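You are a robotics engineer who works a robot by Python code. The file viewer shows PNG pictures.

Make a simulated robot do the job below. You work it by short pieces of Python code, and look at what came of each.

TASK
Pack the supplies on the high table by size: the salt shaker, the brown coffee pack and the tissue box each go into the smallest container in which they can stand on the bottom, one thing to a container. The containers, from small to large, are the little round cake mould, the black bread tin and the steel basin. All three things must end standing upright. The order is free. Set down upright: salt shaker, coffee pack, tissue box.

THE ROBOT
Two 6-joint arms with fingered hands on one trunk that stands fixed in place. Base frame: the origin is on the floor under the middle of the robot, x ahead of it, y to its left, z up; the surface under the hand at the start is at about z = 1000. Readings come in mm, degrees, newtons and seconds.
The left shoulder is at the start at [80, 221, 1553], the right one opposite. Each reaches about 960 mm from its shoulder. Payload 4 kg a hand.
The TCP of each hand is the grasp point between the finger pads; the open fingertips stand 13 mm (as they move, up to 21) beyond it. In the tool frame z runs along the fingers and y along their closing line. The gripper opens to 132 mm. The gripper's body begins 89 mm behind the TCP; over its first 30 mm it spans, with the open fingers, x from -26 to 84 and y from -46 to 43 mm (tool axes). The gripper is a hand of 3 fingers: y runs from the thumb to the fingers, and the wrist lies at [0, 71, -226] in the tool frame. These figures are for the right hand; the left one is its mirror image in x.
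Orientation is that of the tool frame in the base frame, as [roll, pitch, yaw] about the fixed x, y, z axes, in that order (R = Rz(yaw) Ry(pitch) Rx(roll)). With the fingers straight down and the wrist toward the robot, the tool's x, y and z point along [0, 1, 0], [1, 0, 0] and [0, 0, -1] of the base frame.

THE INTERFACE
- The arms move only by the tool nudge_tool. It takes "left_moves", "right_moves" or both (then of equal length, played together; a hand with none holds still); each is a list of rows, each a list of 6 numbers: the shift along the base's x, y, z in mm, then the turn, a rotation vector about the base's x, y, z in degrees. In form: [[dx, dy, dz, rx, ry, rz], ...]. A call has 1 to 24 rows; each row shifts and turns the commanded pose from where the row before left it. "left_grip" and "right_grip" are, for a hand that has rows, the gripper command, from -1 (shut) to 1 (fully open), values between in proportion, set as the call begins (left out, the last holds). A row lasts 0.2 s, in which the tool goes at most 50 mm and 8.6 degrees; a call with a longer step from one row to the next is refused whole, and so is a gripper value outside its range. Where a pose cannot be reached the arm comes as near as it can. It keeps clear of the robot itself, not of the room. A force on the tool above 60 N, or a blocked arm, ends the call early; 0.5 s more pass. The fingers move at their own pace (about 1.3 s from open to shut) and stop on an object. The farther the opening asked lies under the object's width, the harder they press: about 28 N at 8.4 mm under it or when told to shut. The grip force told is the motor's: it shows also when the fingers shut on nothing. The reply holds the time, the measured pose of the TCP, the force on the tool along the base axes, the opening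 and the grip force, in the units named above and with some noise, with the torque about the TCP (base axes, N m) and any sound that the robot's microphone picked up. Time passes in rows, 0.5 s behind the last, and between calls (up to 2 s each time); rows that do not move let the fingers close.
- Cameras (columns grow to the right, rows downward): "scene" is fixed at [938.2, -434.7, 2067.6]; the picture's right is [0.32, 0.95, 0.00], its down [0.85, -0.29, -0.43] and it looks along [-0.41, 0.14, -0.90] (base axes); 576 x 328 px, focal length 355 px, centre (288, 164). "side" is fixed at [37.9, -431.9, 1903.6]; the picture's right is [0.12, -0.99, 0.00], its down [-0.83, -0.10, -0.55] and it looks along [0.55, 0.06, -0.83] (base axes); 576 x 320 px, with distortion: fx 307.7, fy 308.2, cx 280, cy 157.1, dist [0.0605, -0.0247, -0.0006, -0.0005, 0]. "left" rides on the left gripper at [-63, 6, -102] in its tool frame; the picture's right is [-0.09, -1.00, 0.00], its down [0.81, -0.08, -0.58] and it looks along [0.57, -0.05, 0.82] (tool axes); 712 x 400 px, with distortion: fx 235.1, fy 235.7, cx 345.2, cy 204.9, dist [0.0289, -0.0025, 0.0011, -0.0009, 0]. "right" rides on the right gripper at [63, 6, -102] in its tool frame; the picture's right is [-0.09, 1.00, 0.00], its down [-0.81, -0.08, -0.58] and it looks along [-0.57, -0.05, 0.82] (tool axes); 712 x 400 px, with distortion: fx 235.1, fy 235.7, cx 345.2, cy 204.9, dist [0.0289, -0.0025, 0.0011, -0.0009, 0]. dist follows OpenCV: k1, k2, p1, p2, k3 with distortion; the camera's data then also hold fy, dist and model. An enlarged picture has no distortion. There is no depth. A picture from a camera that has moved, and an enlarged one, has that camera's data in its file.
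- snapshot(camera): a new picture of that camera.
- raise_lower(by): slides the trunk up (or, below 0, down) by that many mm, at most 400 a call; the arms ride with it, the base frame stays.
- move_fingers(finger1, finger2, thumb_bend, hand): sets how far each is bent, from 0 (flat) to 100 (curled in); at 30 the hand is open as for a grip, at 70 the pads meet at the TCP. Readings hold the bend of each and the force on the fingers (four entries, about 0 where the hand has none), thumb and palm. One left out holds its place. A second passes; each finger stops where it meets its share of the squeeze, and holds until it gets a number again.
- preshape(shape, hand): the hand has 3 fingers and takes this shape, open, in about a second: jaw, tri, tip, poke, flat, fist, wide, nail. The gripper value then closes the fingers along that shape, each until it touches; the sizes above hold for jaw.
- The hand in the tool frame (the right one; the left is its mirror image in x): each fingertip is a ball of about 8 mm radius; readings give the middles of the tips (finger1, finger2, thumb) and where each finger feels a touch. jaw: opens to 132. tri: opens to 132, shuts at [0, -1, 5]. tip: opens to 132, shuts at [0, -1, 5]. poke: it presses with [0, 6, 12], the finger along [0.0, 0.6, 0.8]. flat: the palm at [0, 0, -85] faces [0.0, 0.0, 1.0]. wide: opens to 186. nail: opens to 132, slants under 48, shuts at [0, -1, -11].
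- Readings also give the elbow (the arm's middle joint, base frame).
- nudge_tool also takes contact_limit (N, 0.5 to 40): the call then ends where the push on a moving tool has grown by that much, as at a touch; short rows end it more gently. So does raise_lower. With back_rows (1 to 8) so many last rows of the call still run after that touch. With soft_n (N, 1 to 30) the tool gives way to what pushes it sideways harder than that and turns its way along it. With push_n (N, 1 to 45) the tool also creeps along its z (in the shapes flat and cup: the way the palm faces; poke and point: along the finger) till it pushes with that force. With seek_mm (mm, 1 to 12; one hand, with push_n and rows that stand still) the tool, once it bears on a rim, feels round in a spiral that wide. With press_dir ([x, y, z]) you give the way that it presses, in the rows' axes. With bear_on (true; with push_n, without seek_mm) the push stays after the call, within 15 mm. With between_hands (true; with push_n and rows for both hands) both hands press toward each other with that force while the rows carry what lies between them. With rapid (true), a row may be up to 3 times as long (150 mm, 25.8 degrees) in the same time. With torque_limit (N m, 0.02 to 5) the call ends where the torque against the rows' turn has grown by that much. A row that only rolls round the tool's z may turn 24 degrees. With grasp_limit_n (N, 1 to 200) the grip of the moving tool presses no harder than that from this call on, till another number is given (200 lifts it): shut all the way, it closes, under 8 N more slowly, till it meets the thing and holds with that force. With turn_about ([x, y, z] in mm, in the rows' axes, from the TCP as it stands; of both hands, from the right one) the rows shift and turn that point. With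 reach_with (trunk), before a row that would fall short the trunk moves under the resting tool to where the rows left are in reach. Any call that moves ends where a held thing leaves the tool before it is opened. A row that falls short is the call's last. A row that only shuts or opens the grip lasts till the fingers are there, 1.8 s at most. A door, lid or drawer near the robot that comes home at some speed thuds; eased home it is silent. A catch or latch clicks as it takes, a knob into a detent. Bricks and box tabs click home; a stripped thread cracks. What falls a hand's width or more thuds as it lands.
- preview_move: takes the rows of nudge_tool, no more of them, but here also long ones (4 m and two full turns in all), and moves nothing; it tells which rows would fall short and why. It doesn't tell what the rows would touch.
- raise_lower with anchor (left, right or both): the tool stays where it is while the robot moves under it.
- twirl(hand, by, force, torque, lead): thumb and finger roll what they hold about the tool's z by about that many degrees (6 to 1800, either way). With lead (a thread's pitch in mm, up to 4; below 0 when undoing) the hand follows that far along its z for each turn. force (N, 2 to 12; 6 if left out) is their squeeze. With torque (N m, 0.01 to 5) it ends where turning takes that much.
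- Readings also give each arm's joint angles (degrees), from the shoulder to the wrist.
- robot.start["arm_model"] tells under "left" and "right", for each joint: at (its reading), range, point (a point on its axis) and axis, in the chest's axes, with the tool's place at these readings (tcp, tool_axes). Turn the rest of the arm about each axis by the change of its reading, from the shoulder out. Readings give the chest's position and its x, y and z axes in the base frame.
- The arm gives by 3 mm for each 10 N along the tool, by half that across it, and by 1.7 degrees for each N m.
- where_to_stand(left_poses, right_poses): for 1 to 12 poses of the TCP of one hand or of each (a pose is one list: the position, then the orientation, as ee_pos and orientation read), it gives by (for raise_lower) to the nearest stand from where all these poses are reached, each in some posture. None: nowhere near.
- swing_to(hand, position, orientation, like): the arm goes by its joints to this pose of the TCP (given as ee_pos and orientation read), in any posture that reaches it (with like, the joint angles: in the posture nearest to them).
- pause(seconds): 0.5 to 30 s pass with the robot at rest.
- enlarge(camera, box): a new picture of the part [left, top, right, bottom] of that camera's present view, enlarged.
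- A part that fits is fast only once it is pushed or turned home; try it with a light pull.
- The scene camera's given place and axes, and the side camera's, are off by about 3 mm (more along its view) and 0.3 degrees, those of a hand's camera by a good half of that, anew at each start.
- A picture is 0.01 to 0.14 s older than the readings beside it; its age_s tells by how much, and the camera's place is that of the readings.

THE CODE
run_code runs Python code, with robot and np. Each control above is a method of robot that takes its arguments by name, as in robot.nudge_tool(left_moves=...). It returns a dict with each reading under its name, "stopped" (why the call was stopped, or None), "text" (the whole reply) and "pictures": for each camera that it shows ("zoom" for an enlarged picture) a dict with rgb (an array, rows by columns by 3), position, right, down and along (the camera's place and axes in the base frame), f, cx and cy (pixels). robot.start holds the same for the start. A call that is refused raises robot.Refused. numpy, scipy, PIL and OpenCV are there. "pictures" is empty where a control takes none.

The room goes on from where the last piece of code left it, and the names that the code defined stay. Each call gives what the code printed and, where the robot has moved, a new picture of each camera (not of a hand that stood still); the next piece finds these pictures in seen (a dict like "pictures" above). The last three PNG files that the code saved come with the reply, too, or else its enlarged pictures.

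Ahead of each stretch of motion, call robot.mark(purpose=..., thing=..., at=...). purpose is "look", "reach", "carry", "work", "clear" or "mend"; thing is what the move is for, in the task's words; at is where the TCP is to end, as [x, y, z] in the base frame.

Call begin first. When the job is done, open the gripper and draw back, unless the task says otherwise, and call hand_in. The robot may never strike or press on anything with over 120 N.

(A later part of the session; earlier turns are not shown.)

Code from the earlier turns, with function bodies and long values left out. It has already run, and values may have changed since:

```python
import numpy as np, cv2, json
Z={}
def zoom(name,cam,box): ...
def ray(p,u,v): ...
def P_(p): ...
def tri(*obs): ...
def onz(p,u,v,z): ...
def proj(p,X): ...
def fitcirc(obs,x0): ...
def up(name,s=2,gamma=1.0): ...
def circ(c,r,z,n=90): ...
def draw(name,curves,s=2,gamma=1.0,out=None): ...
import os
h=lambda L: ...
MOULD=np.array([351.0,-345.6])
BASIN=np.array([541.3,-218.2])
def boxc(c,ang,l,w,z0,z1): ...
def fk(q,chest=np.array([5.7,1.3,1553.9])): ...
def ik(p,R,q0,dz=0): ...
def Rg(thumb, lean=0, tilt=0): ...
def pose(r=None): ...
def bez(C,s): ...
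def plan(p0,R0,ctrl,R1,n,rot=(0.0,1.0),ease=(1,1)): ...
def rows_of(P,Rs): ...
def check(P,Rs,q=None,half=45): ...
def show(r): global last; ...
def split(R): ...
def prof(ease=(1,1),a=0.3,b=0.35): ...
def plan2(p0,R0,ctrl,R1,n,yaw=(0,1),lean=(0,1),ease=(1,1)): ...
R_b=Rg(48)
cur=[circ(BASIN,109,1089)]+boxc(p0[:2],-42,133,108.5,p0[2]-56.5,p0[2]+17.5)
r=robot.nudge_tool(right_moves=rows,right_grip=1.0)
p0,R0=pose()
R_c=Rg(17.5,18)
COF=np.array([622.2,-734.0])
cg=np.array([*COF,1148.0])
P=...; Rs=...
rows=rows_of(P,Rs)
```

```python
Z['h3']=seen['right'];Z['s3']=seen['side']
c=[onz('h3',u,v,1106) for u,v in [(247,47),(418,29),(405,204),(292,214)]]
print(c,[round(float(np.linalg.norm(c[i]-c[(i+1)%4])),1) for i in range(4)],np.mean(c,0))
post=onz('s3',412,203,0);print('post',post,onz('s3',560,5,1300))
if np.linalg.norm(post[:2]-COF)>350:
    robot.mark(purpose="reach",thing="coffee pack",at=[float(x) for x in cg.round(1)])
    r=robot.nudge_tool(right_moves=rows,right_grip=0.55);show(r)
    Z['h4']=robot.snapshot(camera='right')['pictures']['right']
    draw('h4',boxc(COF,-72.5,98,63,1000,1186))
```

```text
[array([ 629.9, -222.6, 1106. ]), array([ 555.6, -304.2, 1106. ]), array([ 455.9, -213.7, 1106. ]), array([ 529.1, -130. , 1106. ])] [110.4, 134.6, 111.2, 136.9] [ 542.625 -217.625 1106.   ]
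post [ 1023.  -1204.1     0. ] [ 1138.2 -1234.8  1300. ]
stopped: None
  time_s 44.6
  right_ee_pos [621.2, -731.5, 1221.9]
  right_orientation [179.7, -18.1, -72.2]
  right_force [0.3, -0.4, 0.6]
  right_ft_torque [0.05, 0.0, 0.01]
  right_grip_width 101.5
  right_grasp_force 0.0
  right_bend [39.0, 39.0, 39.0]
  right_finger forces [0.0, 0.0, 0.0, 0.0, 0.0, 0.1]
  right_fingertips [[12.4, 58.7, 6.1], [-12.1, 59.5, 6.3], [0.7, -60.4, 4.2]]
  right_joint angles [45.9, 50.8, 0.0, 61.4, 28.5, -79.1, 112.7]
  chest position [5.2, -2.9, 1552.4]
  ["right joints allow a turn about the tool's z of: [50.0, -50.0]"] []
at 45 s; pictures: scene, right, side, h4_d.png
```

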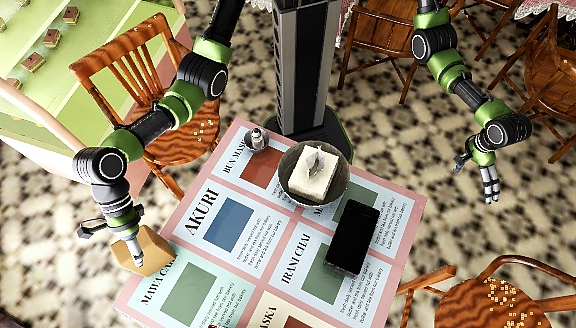

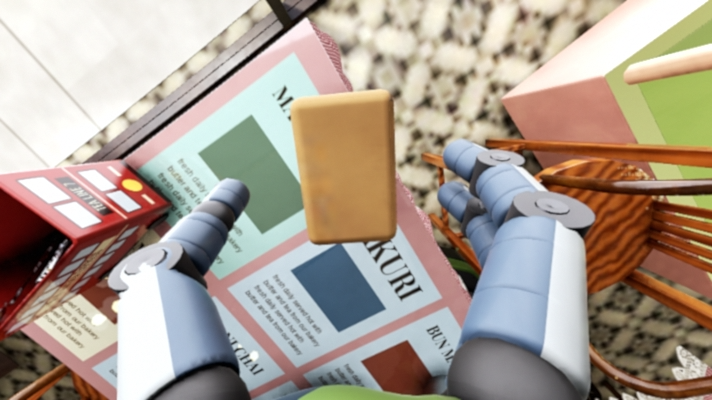

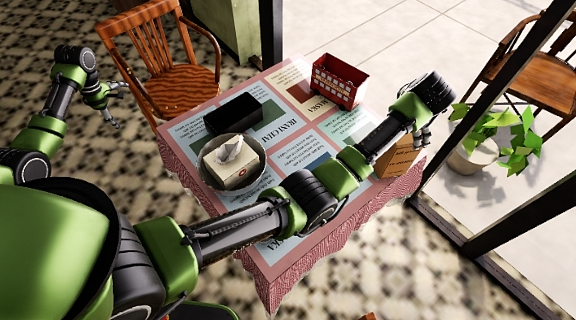

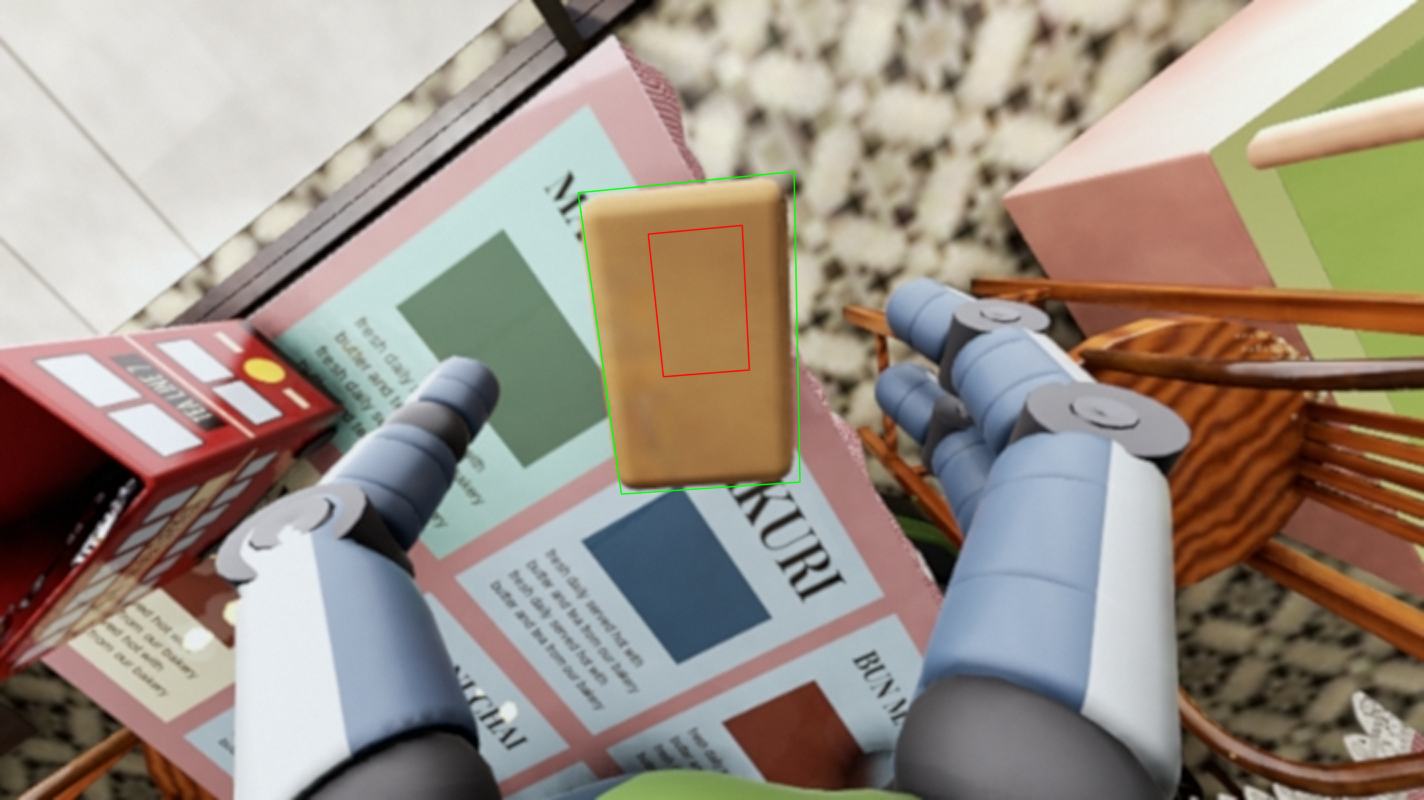

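```python
p0,R0=pose()
tgt=cg+np.array([0.5,0.0,0])
P,Rs=plan2(p0,R_c,[[tgt[0],tgt[1],1190],tgt],R_c,8)
rows=rows_of(P,Rs)
r=robot.nudge_tool(right_moves=rows);show(r)
if r['stopped'] is None and np.linalg.norm(pose()[0]-tgt)<4 and np.linalg.norm(r['right_force'])<3:
    r=robot.nudge_tool(right_moves=[[0]*6],right_grip=-1,grasp_limit_n=26);show(r)
print(tgt)
```

```text
rows 8 max step 13.1 max turn 0.0
stopped: None
  time_s 46.8
  right_ee_pos [621.9, -733.3, 1149.4]
  right_orientation [179.7, -18.1, -72.2]
  right_force [0.5, 0.0, -0.1]
  right_ft_torque [0.02, 0.01, 0.0]
  right_grip_width 101.5
  right_grasp_force 0.1
  right_bend [39.0, 39.0, 39.0]
  right_finger forces [0.0, 0.0, 0.0, 0.1, 0.1, 0.0]
  right_fingertips [[12.4, 58.7, 6.1], [-12.1, 59.5, 6.3], [0.7, -60.4, 4.2]]
  right_joint angles [46.0, 47.8, 0.0, 54.6, 29.8, -70.7, 107.7]
  chest position [5.2, -2.9, 1552.4]
  ["right joints allow a turn about the tool's z of: [50.0, -40.0]"] []
stopped: None
  time_s 49.3
  right_ee_pos [622.2, -733.3, 1149.0]
  right_orientation [179.7, -18.1, -72.3]
  right_force [0.9, -0.7, 0.1]
  right_ft_torque [-0.02, 0.04, 0.0]
  right_grip_width 58.7
  right_grasp_force 25.9
  right_bend [52.0, 52.0, 52.0]
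  right_finger forces [12.4, 11.9, 0.0, 0.0, 24.8, 0.1]
  right_fingertips [[12.3, 37.5, 5.4], [-12.3, 38.0, 5.1], [0.1, -35.5, 2.6]]
  right_joint angles [45.9, 47.9, 0.0, 54.6, 29.7, -70.7, 107.8]
  chest position [5.4, -3.2, 1552.4]
  ["right joints allow a turn about the tool's z of: [50.0, -40.0]"] ['right_touch: [[11.9, 32.9, 4.8], [-12.3, 33.1, 5.1], [-0.7, -31.2, 2.9]]']
[ 622.23538399 -732.52642627 1148.        ]
at 49 s; pictures: scene, right, side
```

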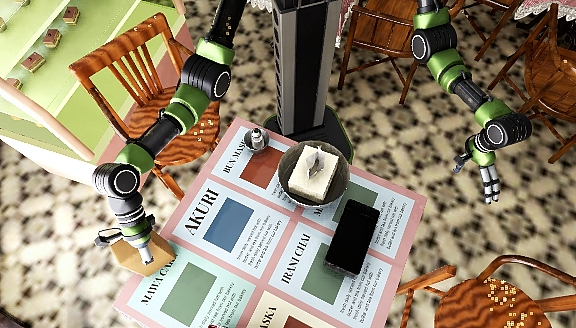

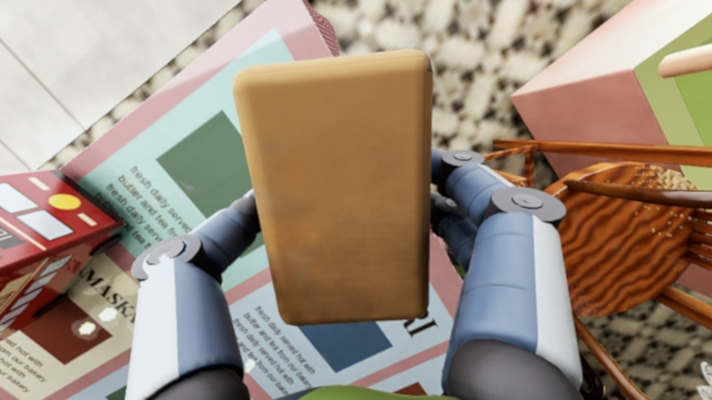

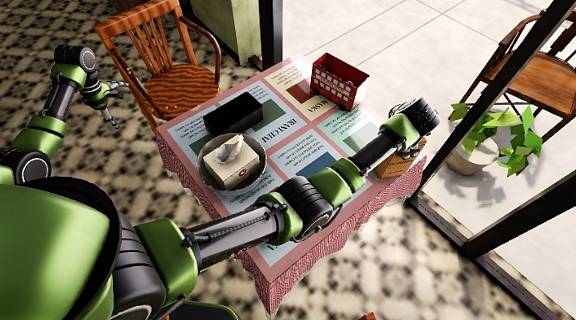

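```python
Z['h5']=seen['right'];G5=pose()
p0,R0=pose()
TIN=np.array([756.0,-176.8])
R_n=Rg(47.8,18)
tg=np.array([*TIN,1243.0]);tg[:2]-=4.5*R_n[:2,2]
P,Rs=plan2(p0,R_c,[[p0[0],p0[1],1255],[660,-680,1285],[765,-270,1285],[tg[0],tg[1],1295],tg],R_n,24,yaw=(0.2,0.88))
rows=rows_of(P,Rs);check(P,Rs,half=38)
print([(round(float(np.linalg.norm(p[:2]-BASIN)-109-58)),round(p[2]-149)) for p in P])
pv=robot.preview_move(right_moves=rows)['text'];print(pv)
if pv.startswith('every row'):
    robot.mark(purpose="carry",thing="coffee pack",at=[float(tg[0].round(1)),float(tg[1].round(1)),1152])
    r=robot.nudge_tool(right_moves=rows);show(r)
```

```text
rows 24 max step 38.3 max turn 2.3
[ 622. -733. 1149.] q [ 45.9  49.1  51.6  29.9 -69.3 107.2] 0.0 thumb [ 659. -723. 1144.] fing [ 586. -746. 1144.] elb [ 295. -441. 1338.]
[ 622. -733. 1155.] q [ 46.   49.2  52.4  29.9 -70.1 107.6] 0.0 thumb [ 659. -723. 1151.] fing [ 586. -746. 1150.] elb [ 295. -442. 1339.]
[ 623. -733. 1166.] q [ 46.   49.4  53.8  29.8 -71.5 108.5] 0.0 thumb [ 659. -723. 1162.] fing [ 587. -745. 1161.] elb [ 296. -442. 1340.]
[ 624. -730. 1182.] q [ 45.8  49.7  55.9  29.6 -73.4 109.8] 0.0 thumb [ 661. -720. 1177.] fing [ 588. -743. 1177.] elb [ 297. -443. 1341.]
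[ 627. -723. 1200.] q [ 45.2  49.8  58.9  29.3 -75.7 111.9] 0.0 thumb [ 664. -712. 1196.] fing [ 592. -735. 1195.] elb [ 300. -441. 1342.]
[ 634. -707. 1219.] q [ 44.   49.3  62.8  28.6 -78.1 114.7] 0.0 thumb [ 670. -697. 1215.] fing [ 598. -720. 1214.] elb [ 303. -435. 1339.]
[ 642. -683. 1235.] q [ 42.1  48.5  67.3  27.9 -80.6 117.4] 0.0 thumb [ 679. -672. 1231.] fing [ 607. -696. 1229.] elb [ 308. -425. 1335.]
[ 653. -652. 1248.] q [ 39.6  47.3  71.7  27.1 -83.1 120. ] 0.0 thumb [ 689. -640. 1244.] fing [ 618. -666. 1242.] elb [ 313. -412. 1329.]
[ 664. -616. 1257.] q [ 36.6  46.1  75.8  26.3 -85.4 122.1] 0.0 thumb [ 699. -604. 1253.] fing [ 629. -632. 1251.] elb [ 319. -397. 1322.]
[ 674. -580. 1264.] q [ 33.5  45.1  79.1  25.7 -87.4 123.7] 0.0 thumb [ 709. -566. 1260.] fing [ 640. -597. 1258.] elb [ 325. -381. 1317.]
[ 684. -544. 1269.] q [ 30.3  44.2  81.9  24.9 -88.9 125.1] 0.0 thumb [ 719. -528. 1265.] fing [ 651. -562. 1264.] elb [ 330. -366. 1313.]
[ 694. -507. 1273.] q [ 27.   43.5  84.2  24.2 -90.1 126.5] 0.0 thumb [ 728. -490. 1269.] fing [ 661. -526. 1268.] elb [ 335. -350. 1309.]
[ 703. -470. 1276.] q [ 23.6  42.9  85.9  23.4 -91.  127.7] 0.0 thumb [ 736. -452. 1272.] fing [ 671. -491. 1271.] elb [ 340. -333. 1306.]
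[ 712. -433. 1278.] q [ 20.2  42.5  87.2  22.5 -91.6 128.8] 0.0 thumb [ 744. -413. 1274.] fing [ 681. -455. 1273.] elb [ 345. -317. 1304.]
[ 720. -395. 1280.] q [ 16.6  42.3  87.9  21.6 -91.9 129.8] 0.0 thumb [ 752. -375. 1275.] fing [ 690. -419. 1275.] elb [ 350. -300. 1303.]
[ 728. -358. 1281.] q [ 13.1  42.3  88.2  20.7 -91.9 130.7] 0.0 thumb [ 759. -336. 1276.] fing [ 699. -382. 1276.] elb [ 354. -283. 1303.]
[ 736. -321. 1281.] q [  9.6  42.4  88.   19.8 -91.7 131.5] 0.0 thumb [ 766. -297. 1276.] fing [ 707. -346. 1276.] elb [ 358. -267. 1304.]
[ 742. -287. 1280.] q [  6.4  42.7  87.4  19.1 -91.3 131.9] 0.0 thumb [ 771. -262. 1275.] fing [ 715. -313. 1276.] elb [ 361. -251. 1305.]
[ 747. -257. 1279.] q [  3.6  42.9  86.7  18.5 -90.7 132.2] 0.0 thumb [ 775. -231. 1274.] fing [ 721. -284. 1274.] elb [ 363. -238. 1306.]
[ 750. -231. 1276.] q [  1.2  43.   85.9  17.9 -89.9 132.5] 0.0 thumb [ 778. -204. 1271.] fing [ 725. -259. 1272.] elb [ 364. -226. 1307.]
[ 753. -209. 1272.] q [ -0.8  42.9  85.2  17.3 -88.8 133. ] 0.0 thumb [ 780. -182. 1267.] fing [ 728. -238. 1268.] elb [ 364. -216. 1306.]
[ 755. -192. 1266.] q [ -2.4  42.6  84.6  16.7 -87.6 133.4] 0.0 thumb [ 781. -165. 1261.] fing [ 730. -221. 1262.] elb [ 362. -208. 1305.]
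[ 755. -181. 1258.] q [ -3.4  42.   84.2  16.2 -86.2 133.9] 0.0 thumb [ 782. -154. 1253.] fing [ 731. -210. 1253.] elb [ 360. -203. 1302.]
[ 755. -176. 1249.] q [ -3.8  41.2  83.9  16.1 -84.9 133.9] 0.0 thumb [ 782. -149. 1244.] fing [ 731. -206. 1244.] elb [ 356. -202. 1298.]
[ 755. -176. 1243.] q [ -3.8  40.7  83.8  16.1 -84.2 133.7] 0.0 thumb [ 782. -149. 1238.] fing [ 731. -205. 1238.] elb [ 354. -202. 1296.]
[(354, 1000), (354, 1006), (354, 1017), (351, 1033), (345, 1051), (330, 1070), (308, 1086), (281, 1099), (250, 1108), (219, 1115), (188, 1120), (159, 1124), (132, 1127), (107, 1129), (85, 1131), (66, 1132), (53, 1132), (45, 1131), (42, 1130), (43, 1127), (45, 1123), (48, 1117), (50, 1109), (51, 1100), (51, 1094)]
every row is in reach
right fingertips at the last pose, as now bent (base frame): [[739.0, -212.0, 1242.0], [723.0, -197.0, 1235.0], [780.0, -149.0, 1240.0]]
stopped: None
  time_s 55.4
  right_ee_pos [755.3, -174.0, 1244.3]
  right_orientation [180.0, -18.2, -42.1]
  right_force [0.9, 0.2, -4.7]
  right_ft_torque [0.03, 0.02, 0.03]
  right_grip_width 58.4
  right_grasp_force 26.2
  right_bend [52.0, 52.0, 52.0]
  right_finger forces [12.1, 12.2, 0.0, 0.0, 24.1, 0.0]
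  right_fingertips [[12.3, 37.5, 5.4], [-12.3, 38.0, 5.1], [0.1, -35.5, 2.6]]
  right_joint angles [-4.1, 40.3, 0.0, 85.5, 15.9, -85.0, 134.1]
  chest position [7.1, 0.0, 1552.9]
  ["right joints allow a turn about the tool's z of: [30.0, -60.0]"] ['right_touch: [[11.7, 32.5, 5.3], [-12.0, 32.8, 4.4], [-0.3, -30.8, 3.4]]']
at 55 s; pictures: scene, right, side
```

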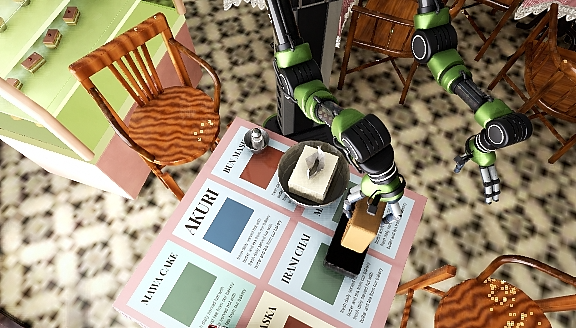

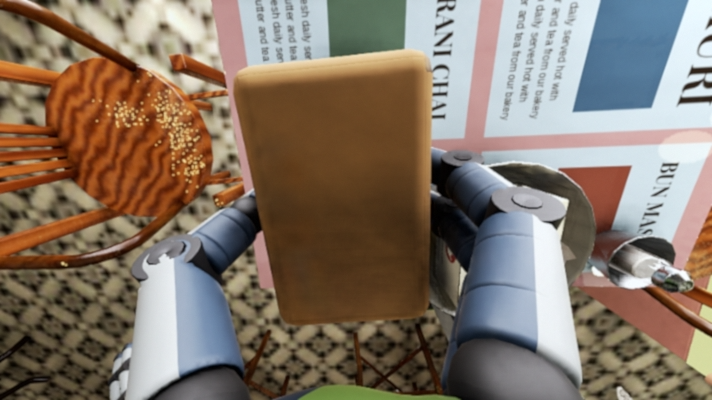

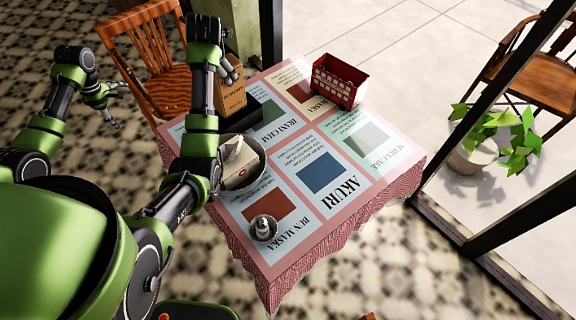

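```python
p0,R0=pose()
pc=p0[:2]+4.5*R0[:2,2]
cur=boxc(pc,-42.1,98,63,p0[2]-149,p0[2]+37)+boxc([756,-177.4],-42.2,198,96,1000,1075)[1:]
zoom('sc_t3','scene',[290,185,430,283]);draw('sc_t3',cur,gamma=0.7);os.remove('sc_t3.png')
zoom('sd_t3','side',[170,50,300,140]);draw('sd_t3',cur,gamma=0.7);os.remove('sd_t3.png')
print(pc)
```

```text
sc_t3 {'position': array([ 938.2, -434.7, 2067.6]), 'right': array([0.3221, 0.9467, 0.    ]), 'down': array([ 0.8526, -0.2901, -0.4347]), 'along': array([-0.4115,  0.14  , -0.9006]), 'f': 1186.9, 'cx': 47.0, 'cy': -70.3, 'age_s': 0.068, 'rgb': (328, 576, 3)}
sd_t3 {'position': array([  37.9, -431.9, 1903.6]), 'right': array([ 0.1172, -0.9931,  0.    ]), 'down': array([-0.8291, -0.0979, -0.5504]), 'along': array([ 0.5466,  0.0645, -0.8349]), 'f': 1103.9, 'cx': 447.7, 'cy': 380.6, 'age_s': 0.078, 'rgb': (320, 576, 3)}
[ 756.34285234 -174.9422894 ]
at 55 s; pictures: sc_t3_d.png, sd_t3_d.png
```

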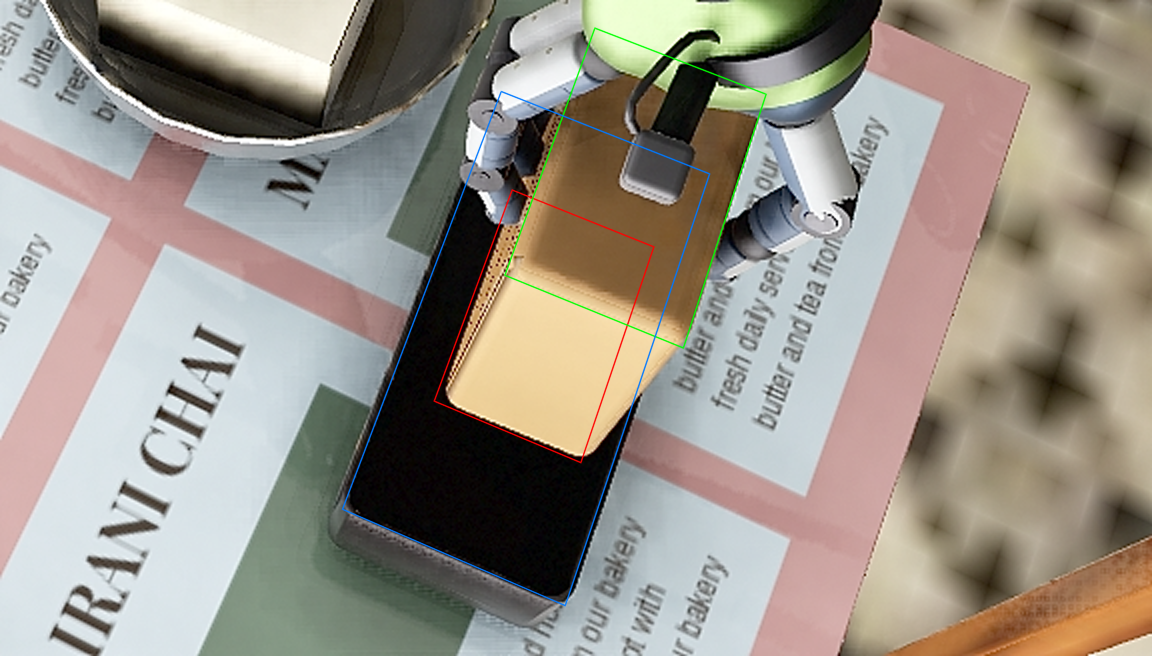

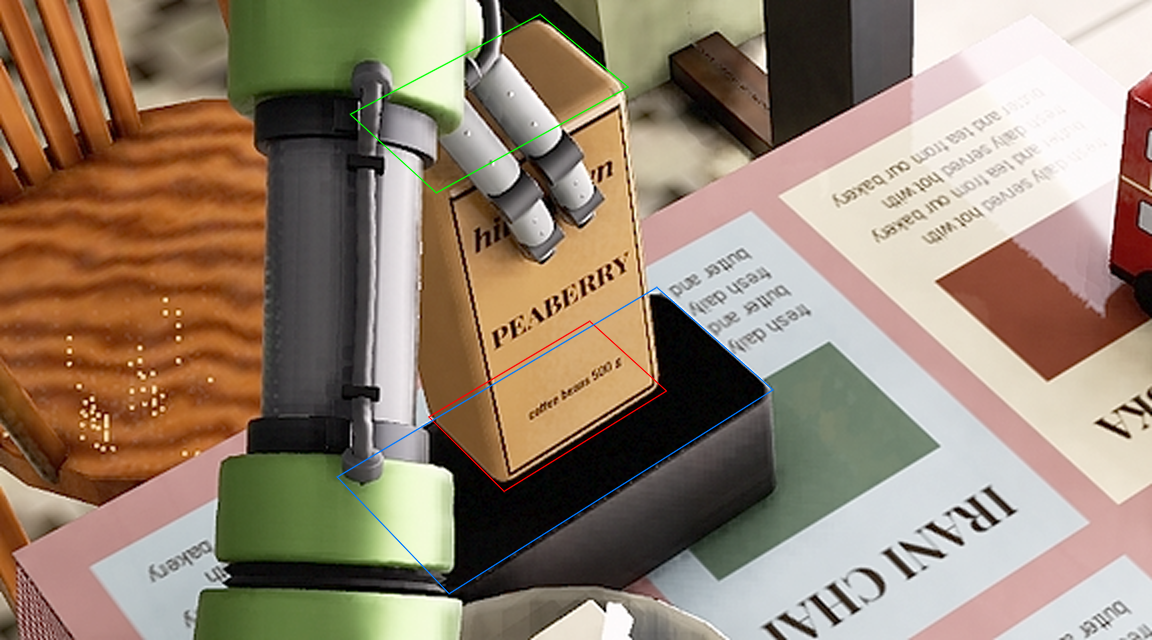

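```python
rows=[[-0.7,-1.4,-10,0,0,0]]*2+[[0,0,-10,0,0,0]]*6+[[0,0,-3,0,0,0]]+[[0,0,-2,0,0,0]]*10
r=robot.nudge_tool(right_moves=rows,contact_limit=4.5);show(r)
```

```text
stopped: stopped in row 16 (right hand): the force on the tool changed by as much as was asked; the commanded pose now lies on the row's line, as far along as the tool got
  time_s 60.7
  right_ee_pos [753.4, -177.5, 1153.0]
  right_orientation [179.8, -18.0, -42.0]
  right_force [-0.5, 0.3, -3.5]
  right_ft_torque [0.0, 0.04, -0.03]
  right_grip_width 58.0
  right_grasp_force 25.9
  right_bend [52.0, 52.0, 52.0]
  right_finger forces [13.5, 12.0, 0.0, 0.1, 25.8, 0.0]
  right_fingertips [[12.3, 37.5, 5.4], [-12.3, 38.0, 5.1], [-0.3, -37.0, 3.5]]
  right_joint angles [-3.8, 34.2, 0.0, 80.0, 16.7, -74.1, 130.5]
  chest position [7.0, 0.0, 1552.8]
  ["right joints allow a turn about the tool's z of: [30.0, -90.0]", "stopped in row 16 (right hand): the force on the tool changed by as much as was asked; the commanded pose now lies on the row's line, as far along as the tool got"] ['right_touch: [[11.9, 32.4, 4.9], [-11.3, 32.3, 4.9], [0.3, -30.5, 3.0]]']
at 61 s; pictures: scene, right, side
```

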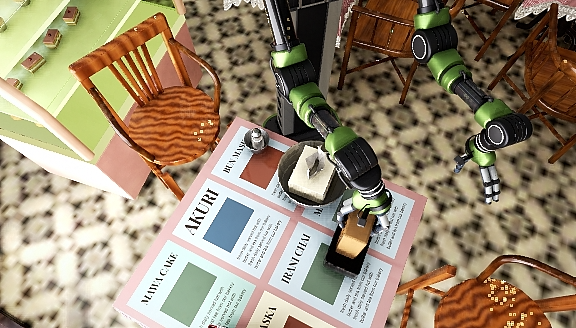

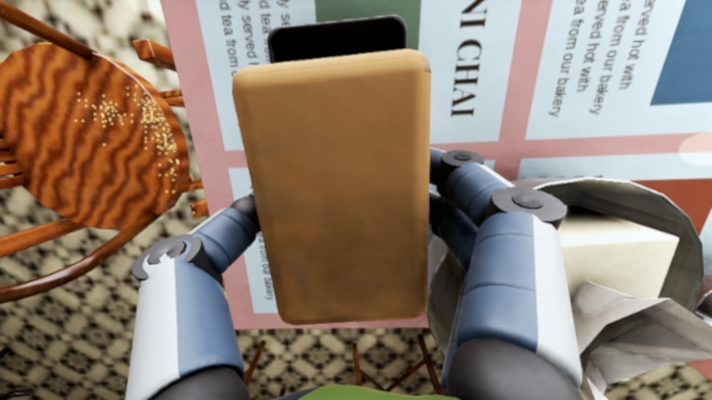

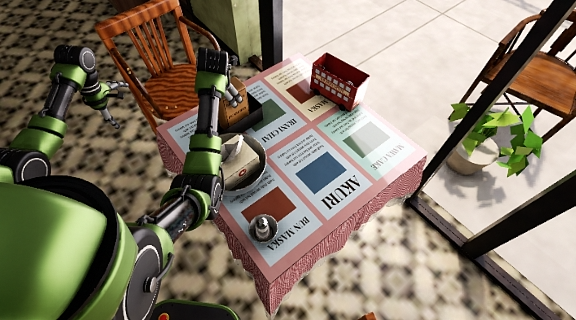

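```python
p0,R0=pose()
end=np.array([700,-150,1310.])
P,Rs=plan2(p0,R_n,[[p0[0],p0[1],1240],[p0[0]-5,p0[1]+3,1290],end],R_n,9)
rows=[[0]*6]+rows_of(P,Rs)
print(P.round(0))
pv=robot.preview_move(right_moves=rows)['text'];print(pv)
if pv.startswith('every row'):
    robot.mark(purpose="clear",thing="coffee pack",at=[700,-150,1310])
    r=robot.nudge_tool(right_moves=rows,right_grip=0.8);show(r)
```

```text
rows 9 max step 28.4 max turn 0.0
[[ 753. -178. 1153.]
 [ 753. -177. 1161.]
 [ 753. -177. 1178.]
 [ 752. -177. 1204.]
 [ 750. -176. 1232.]
 [ 744. -172. 1259.]
 [ 732. -166. 1284.]
 [ 717. -159. 1300.]
 [ 706. -153. 1307.]
 [ 700. -150. 1310.]]
every row is in reach
right fingertips at the last pose, as now bent (base frame): [[685.0, -187.0, 1308.0], [668.0, -172.0, 1301.0], [726.0, -124.0, 1306.0]]
stopped: None
  time_s 64.7
  right_ee_pos [701.3, -149.0, 1310.5]
  right_orientation [-179.9, -18.1, -42.2]
  right_force [0.6, 0.4, -0.7]
  right_ft_torque [-0.02, 0.01, 0.0]
  right_grip_width 118.9
  right_grasp_force 0.1
  right_bend [34.0, 34.0, 34.0]
  right_finger forces [0.0, 0.0, 0.0, 0.0, 0.1, 0.0]
  right_fingertips [[12.3, 67.1, 5.8], [-12.0, 67.3, 6.4], [0.3, -67.5, 3.9]]
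  right_joint angles [-7.2, 40.0, 0.0, 99.7, 13.9, -97.9, 139.8]
  chest position [5.2, -0.2, 1553.6]
  ["right joints allow a turn about the tool's z of: [30.0, -40.0]"] []
at 65 s; pictures: scene, right, side
```

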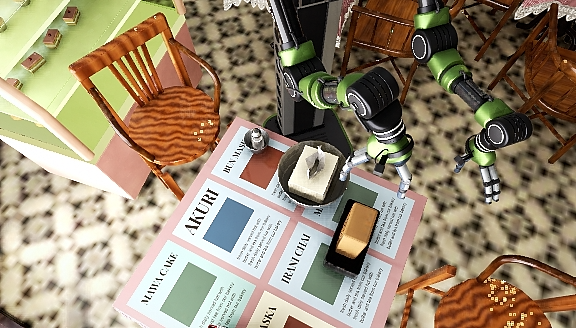

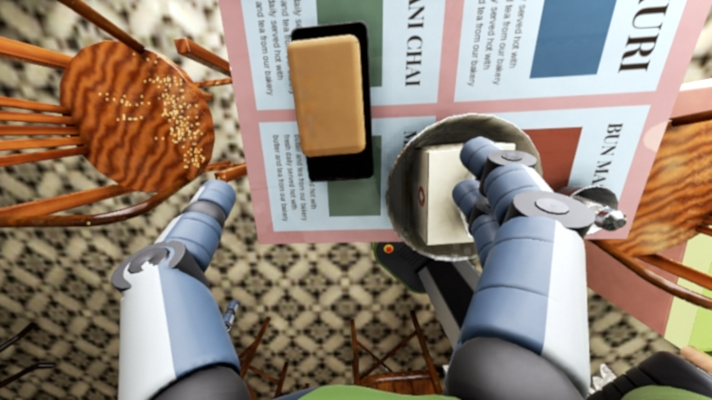

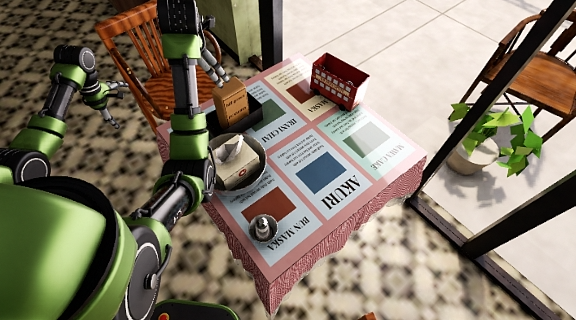

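```python
cur=[circ(BASIN,109,1089),circ(MOULD,42.4,1046.3),circ(MOULD,15.7,1084)]+boxc([541.6,-218.2],-42,133,108.5,1032,1106)+boxc([754.6,-178.2],-42.1,98,63,1003,1189)[1:]+boxc([756,-177.4],-42.2,198,96,1000,1075)[1:]
zoom('sc_f','scene',[215,115,415,283]);draw('sc_f',cur,s=3,gamma=0.8);os.remove('sc_f.png')
zoom('sd_f','side',[160,70,330,250]);draw('sd_f',cur,s=3,gamma=0.8);os.remove('sd_f.png')
```

```text
sc_f {'position': array([ 938.2, -434.7, 2067.6]), 'right': array([0.3221, 0.9467, 0.    ]), 'down': array([ 0.8526, -0.2901, -0.4347]), 'along': array([-0.4115,  0.14  , -0.9006]), 'f': 692.4, 'cx': 235.3, 'cy': 95.7, 'age_s': 0.074, 'rgb': (328, 576, 3)}
sd_f {'position': array([  37.9, -431.9, 1903.6]), 'right': array([ 0.1172, -0.9931,  0.    ]), 'down': array([-0.8291, -0.0979, -0.5504]), 'along': array([ 0.5466,  0.0645, -0.8349]), 'f': 551.0, 'cx': 349.7, 'cy': 154.7, 'age_s': 0.084, 'rgb': (320, 576, 3)}
at 65 s; pictures: sc_f_d.png, sd_f_d.png
```

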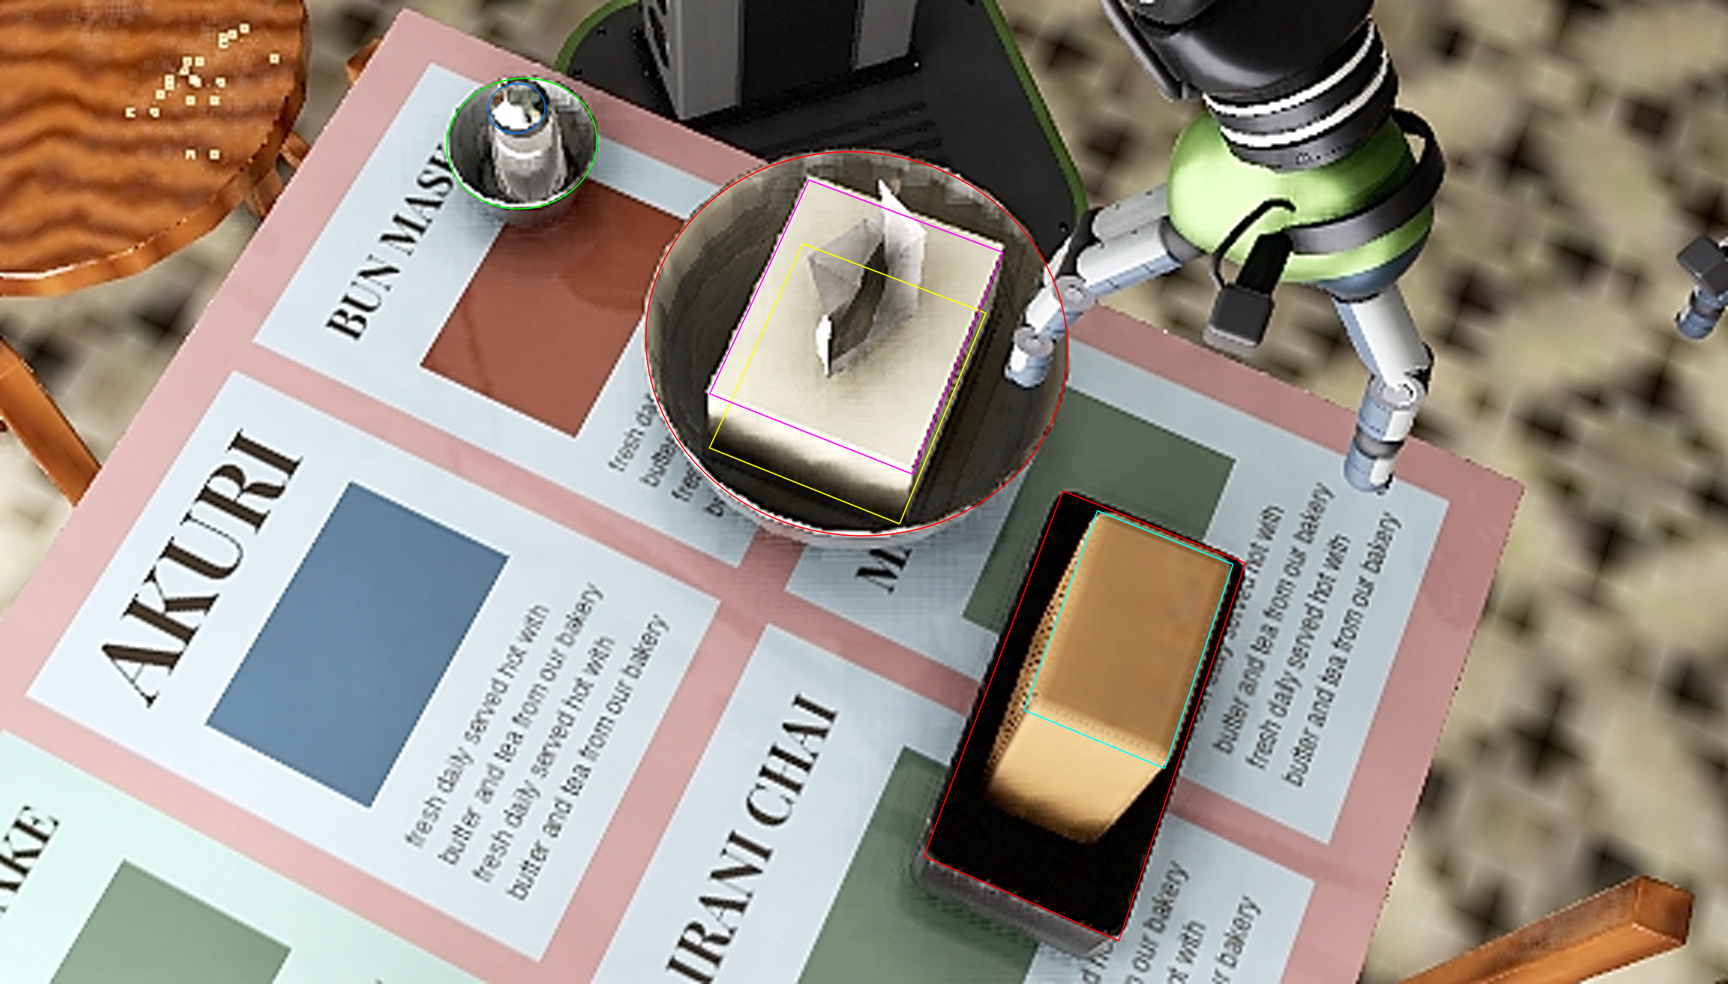

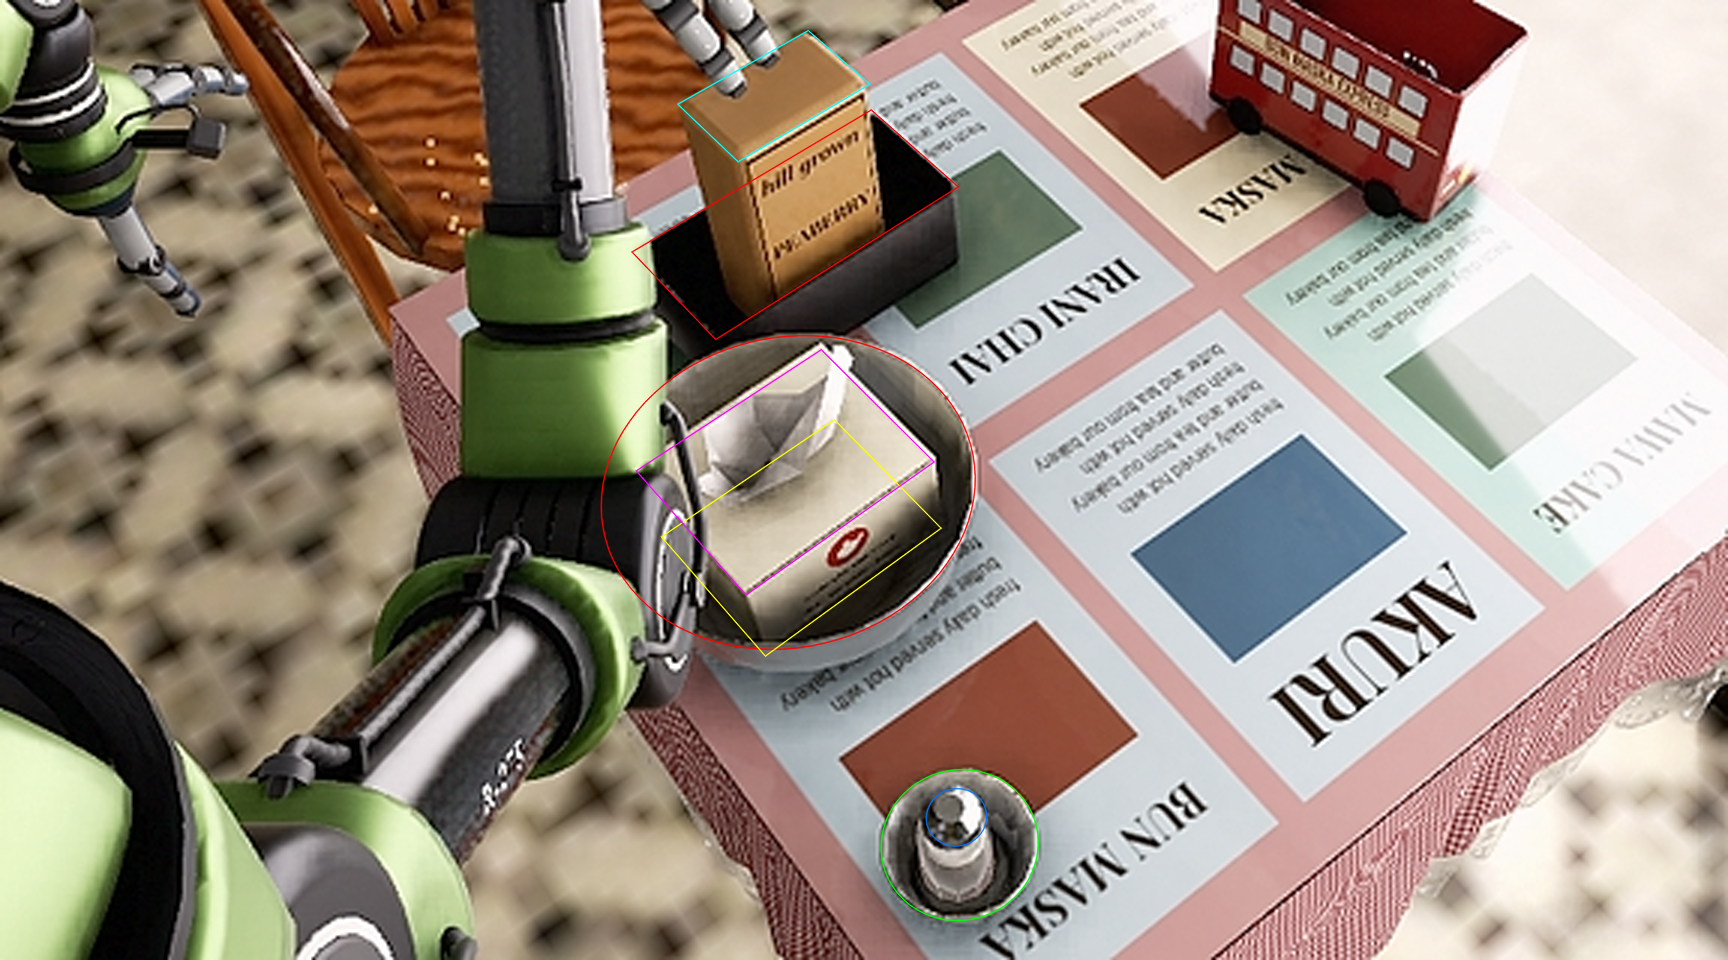

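Request:
hand_in()

```text
Handed in.
```

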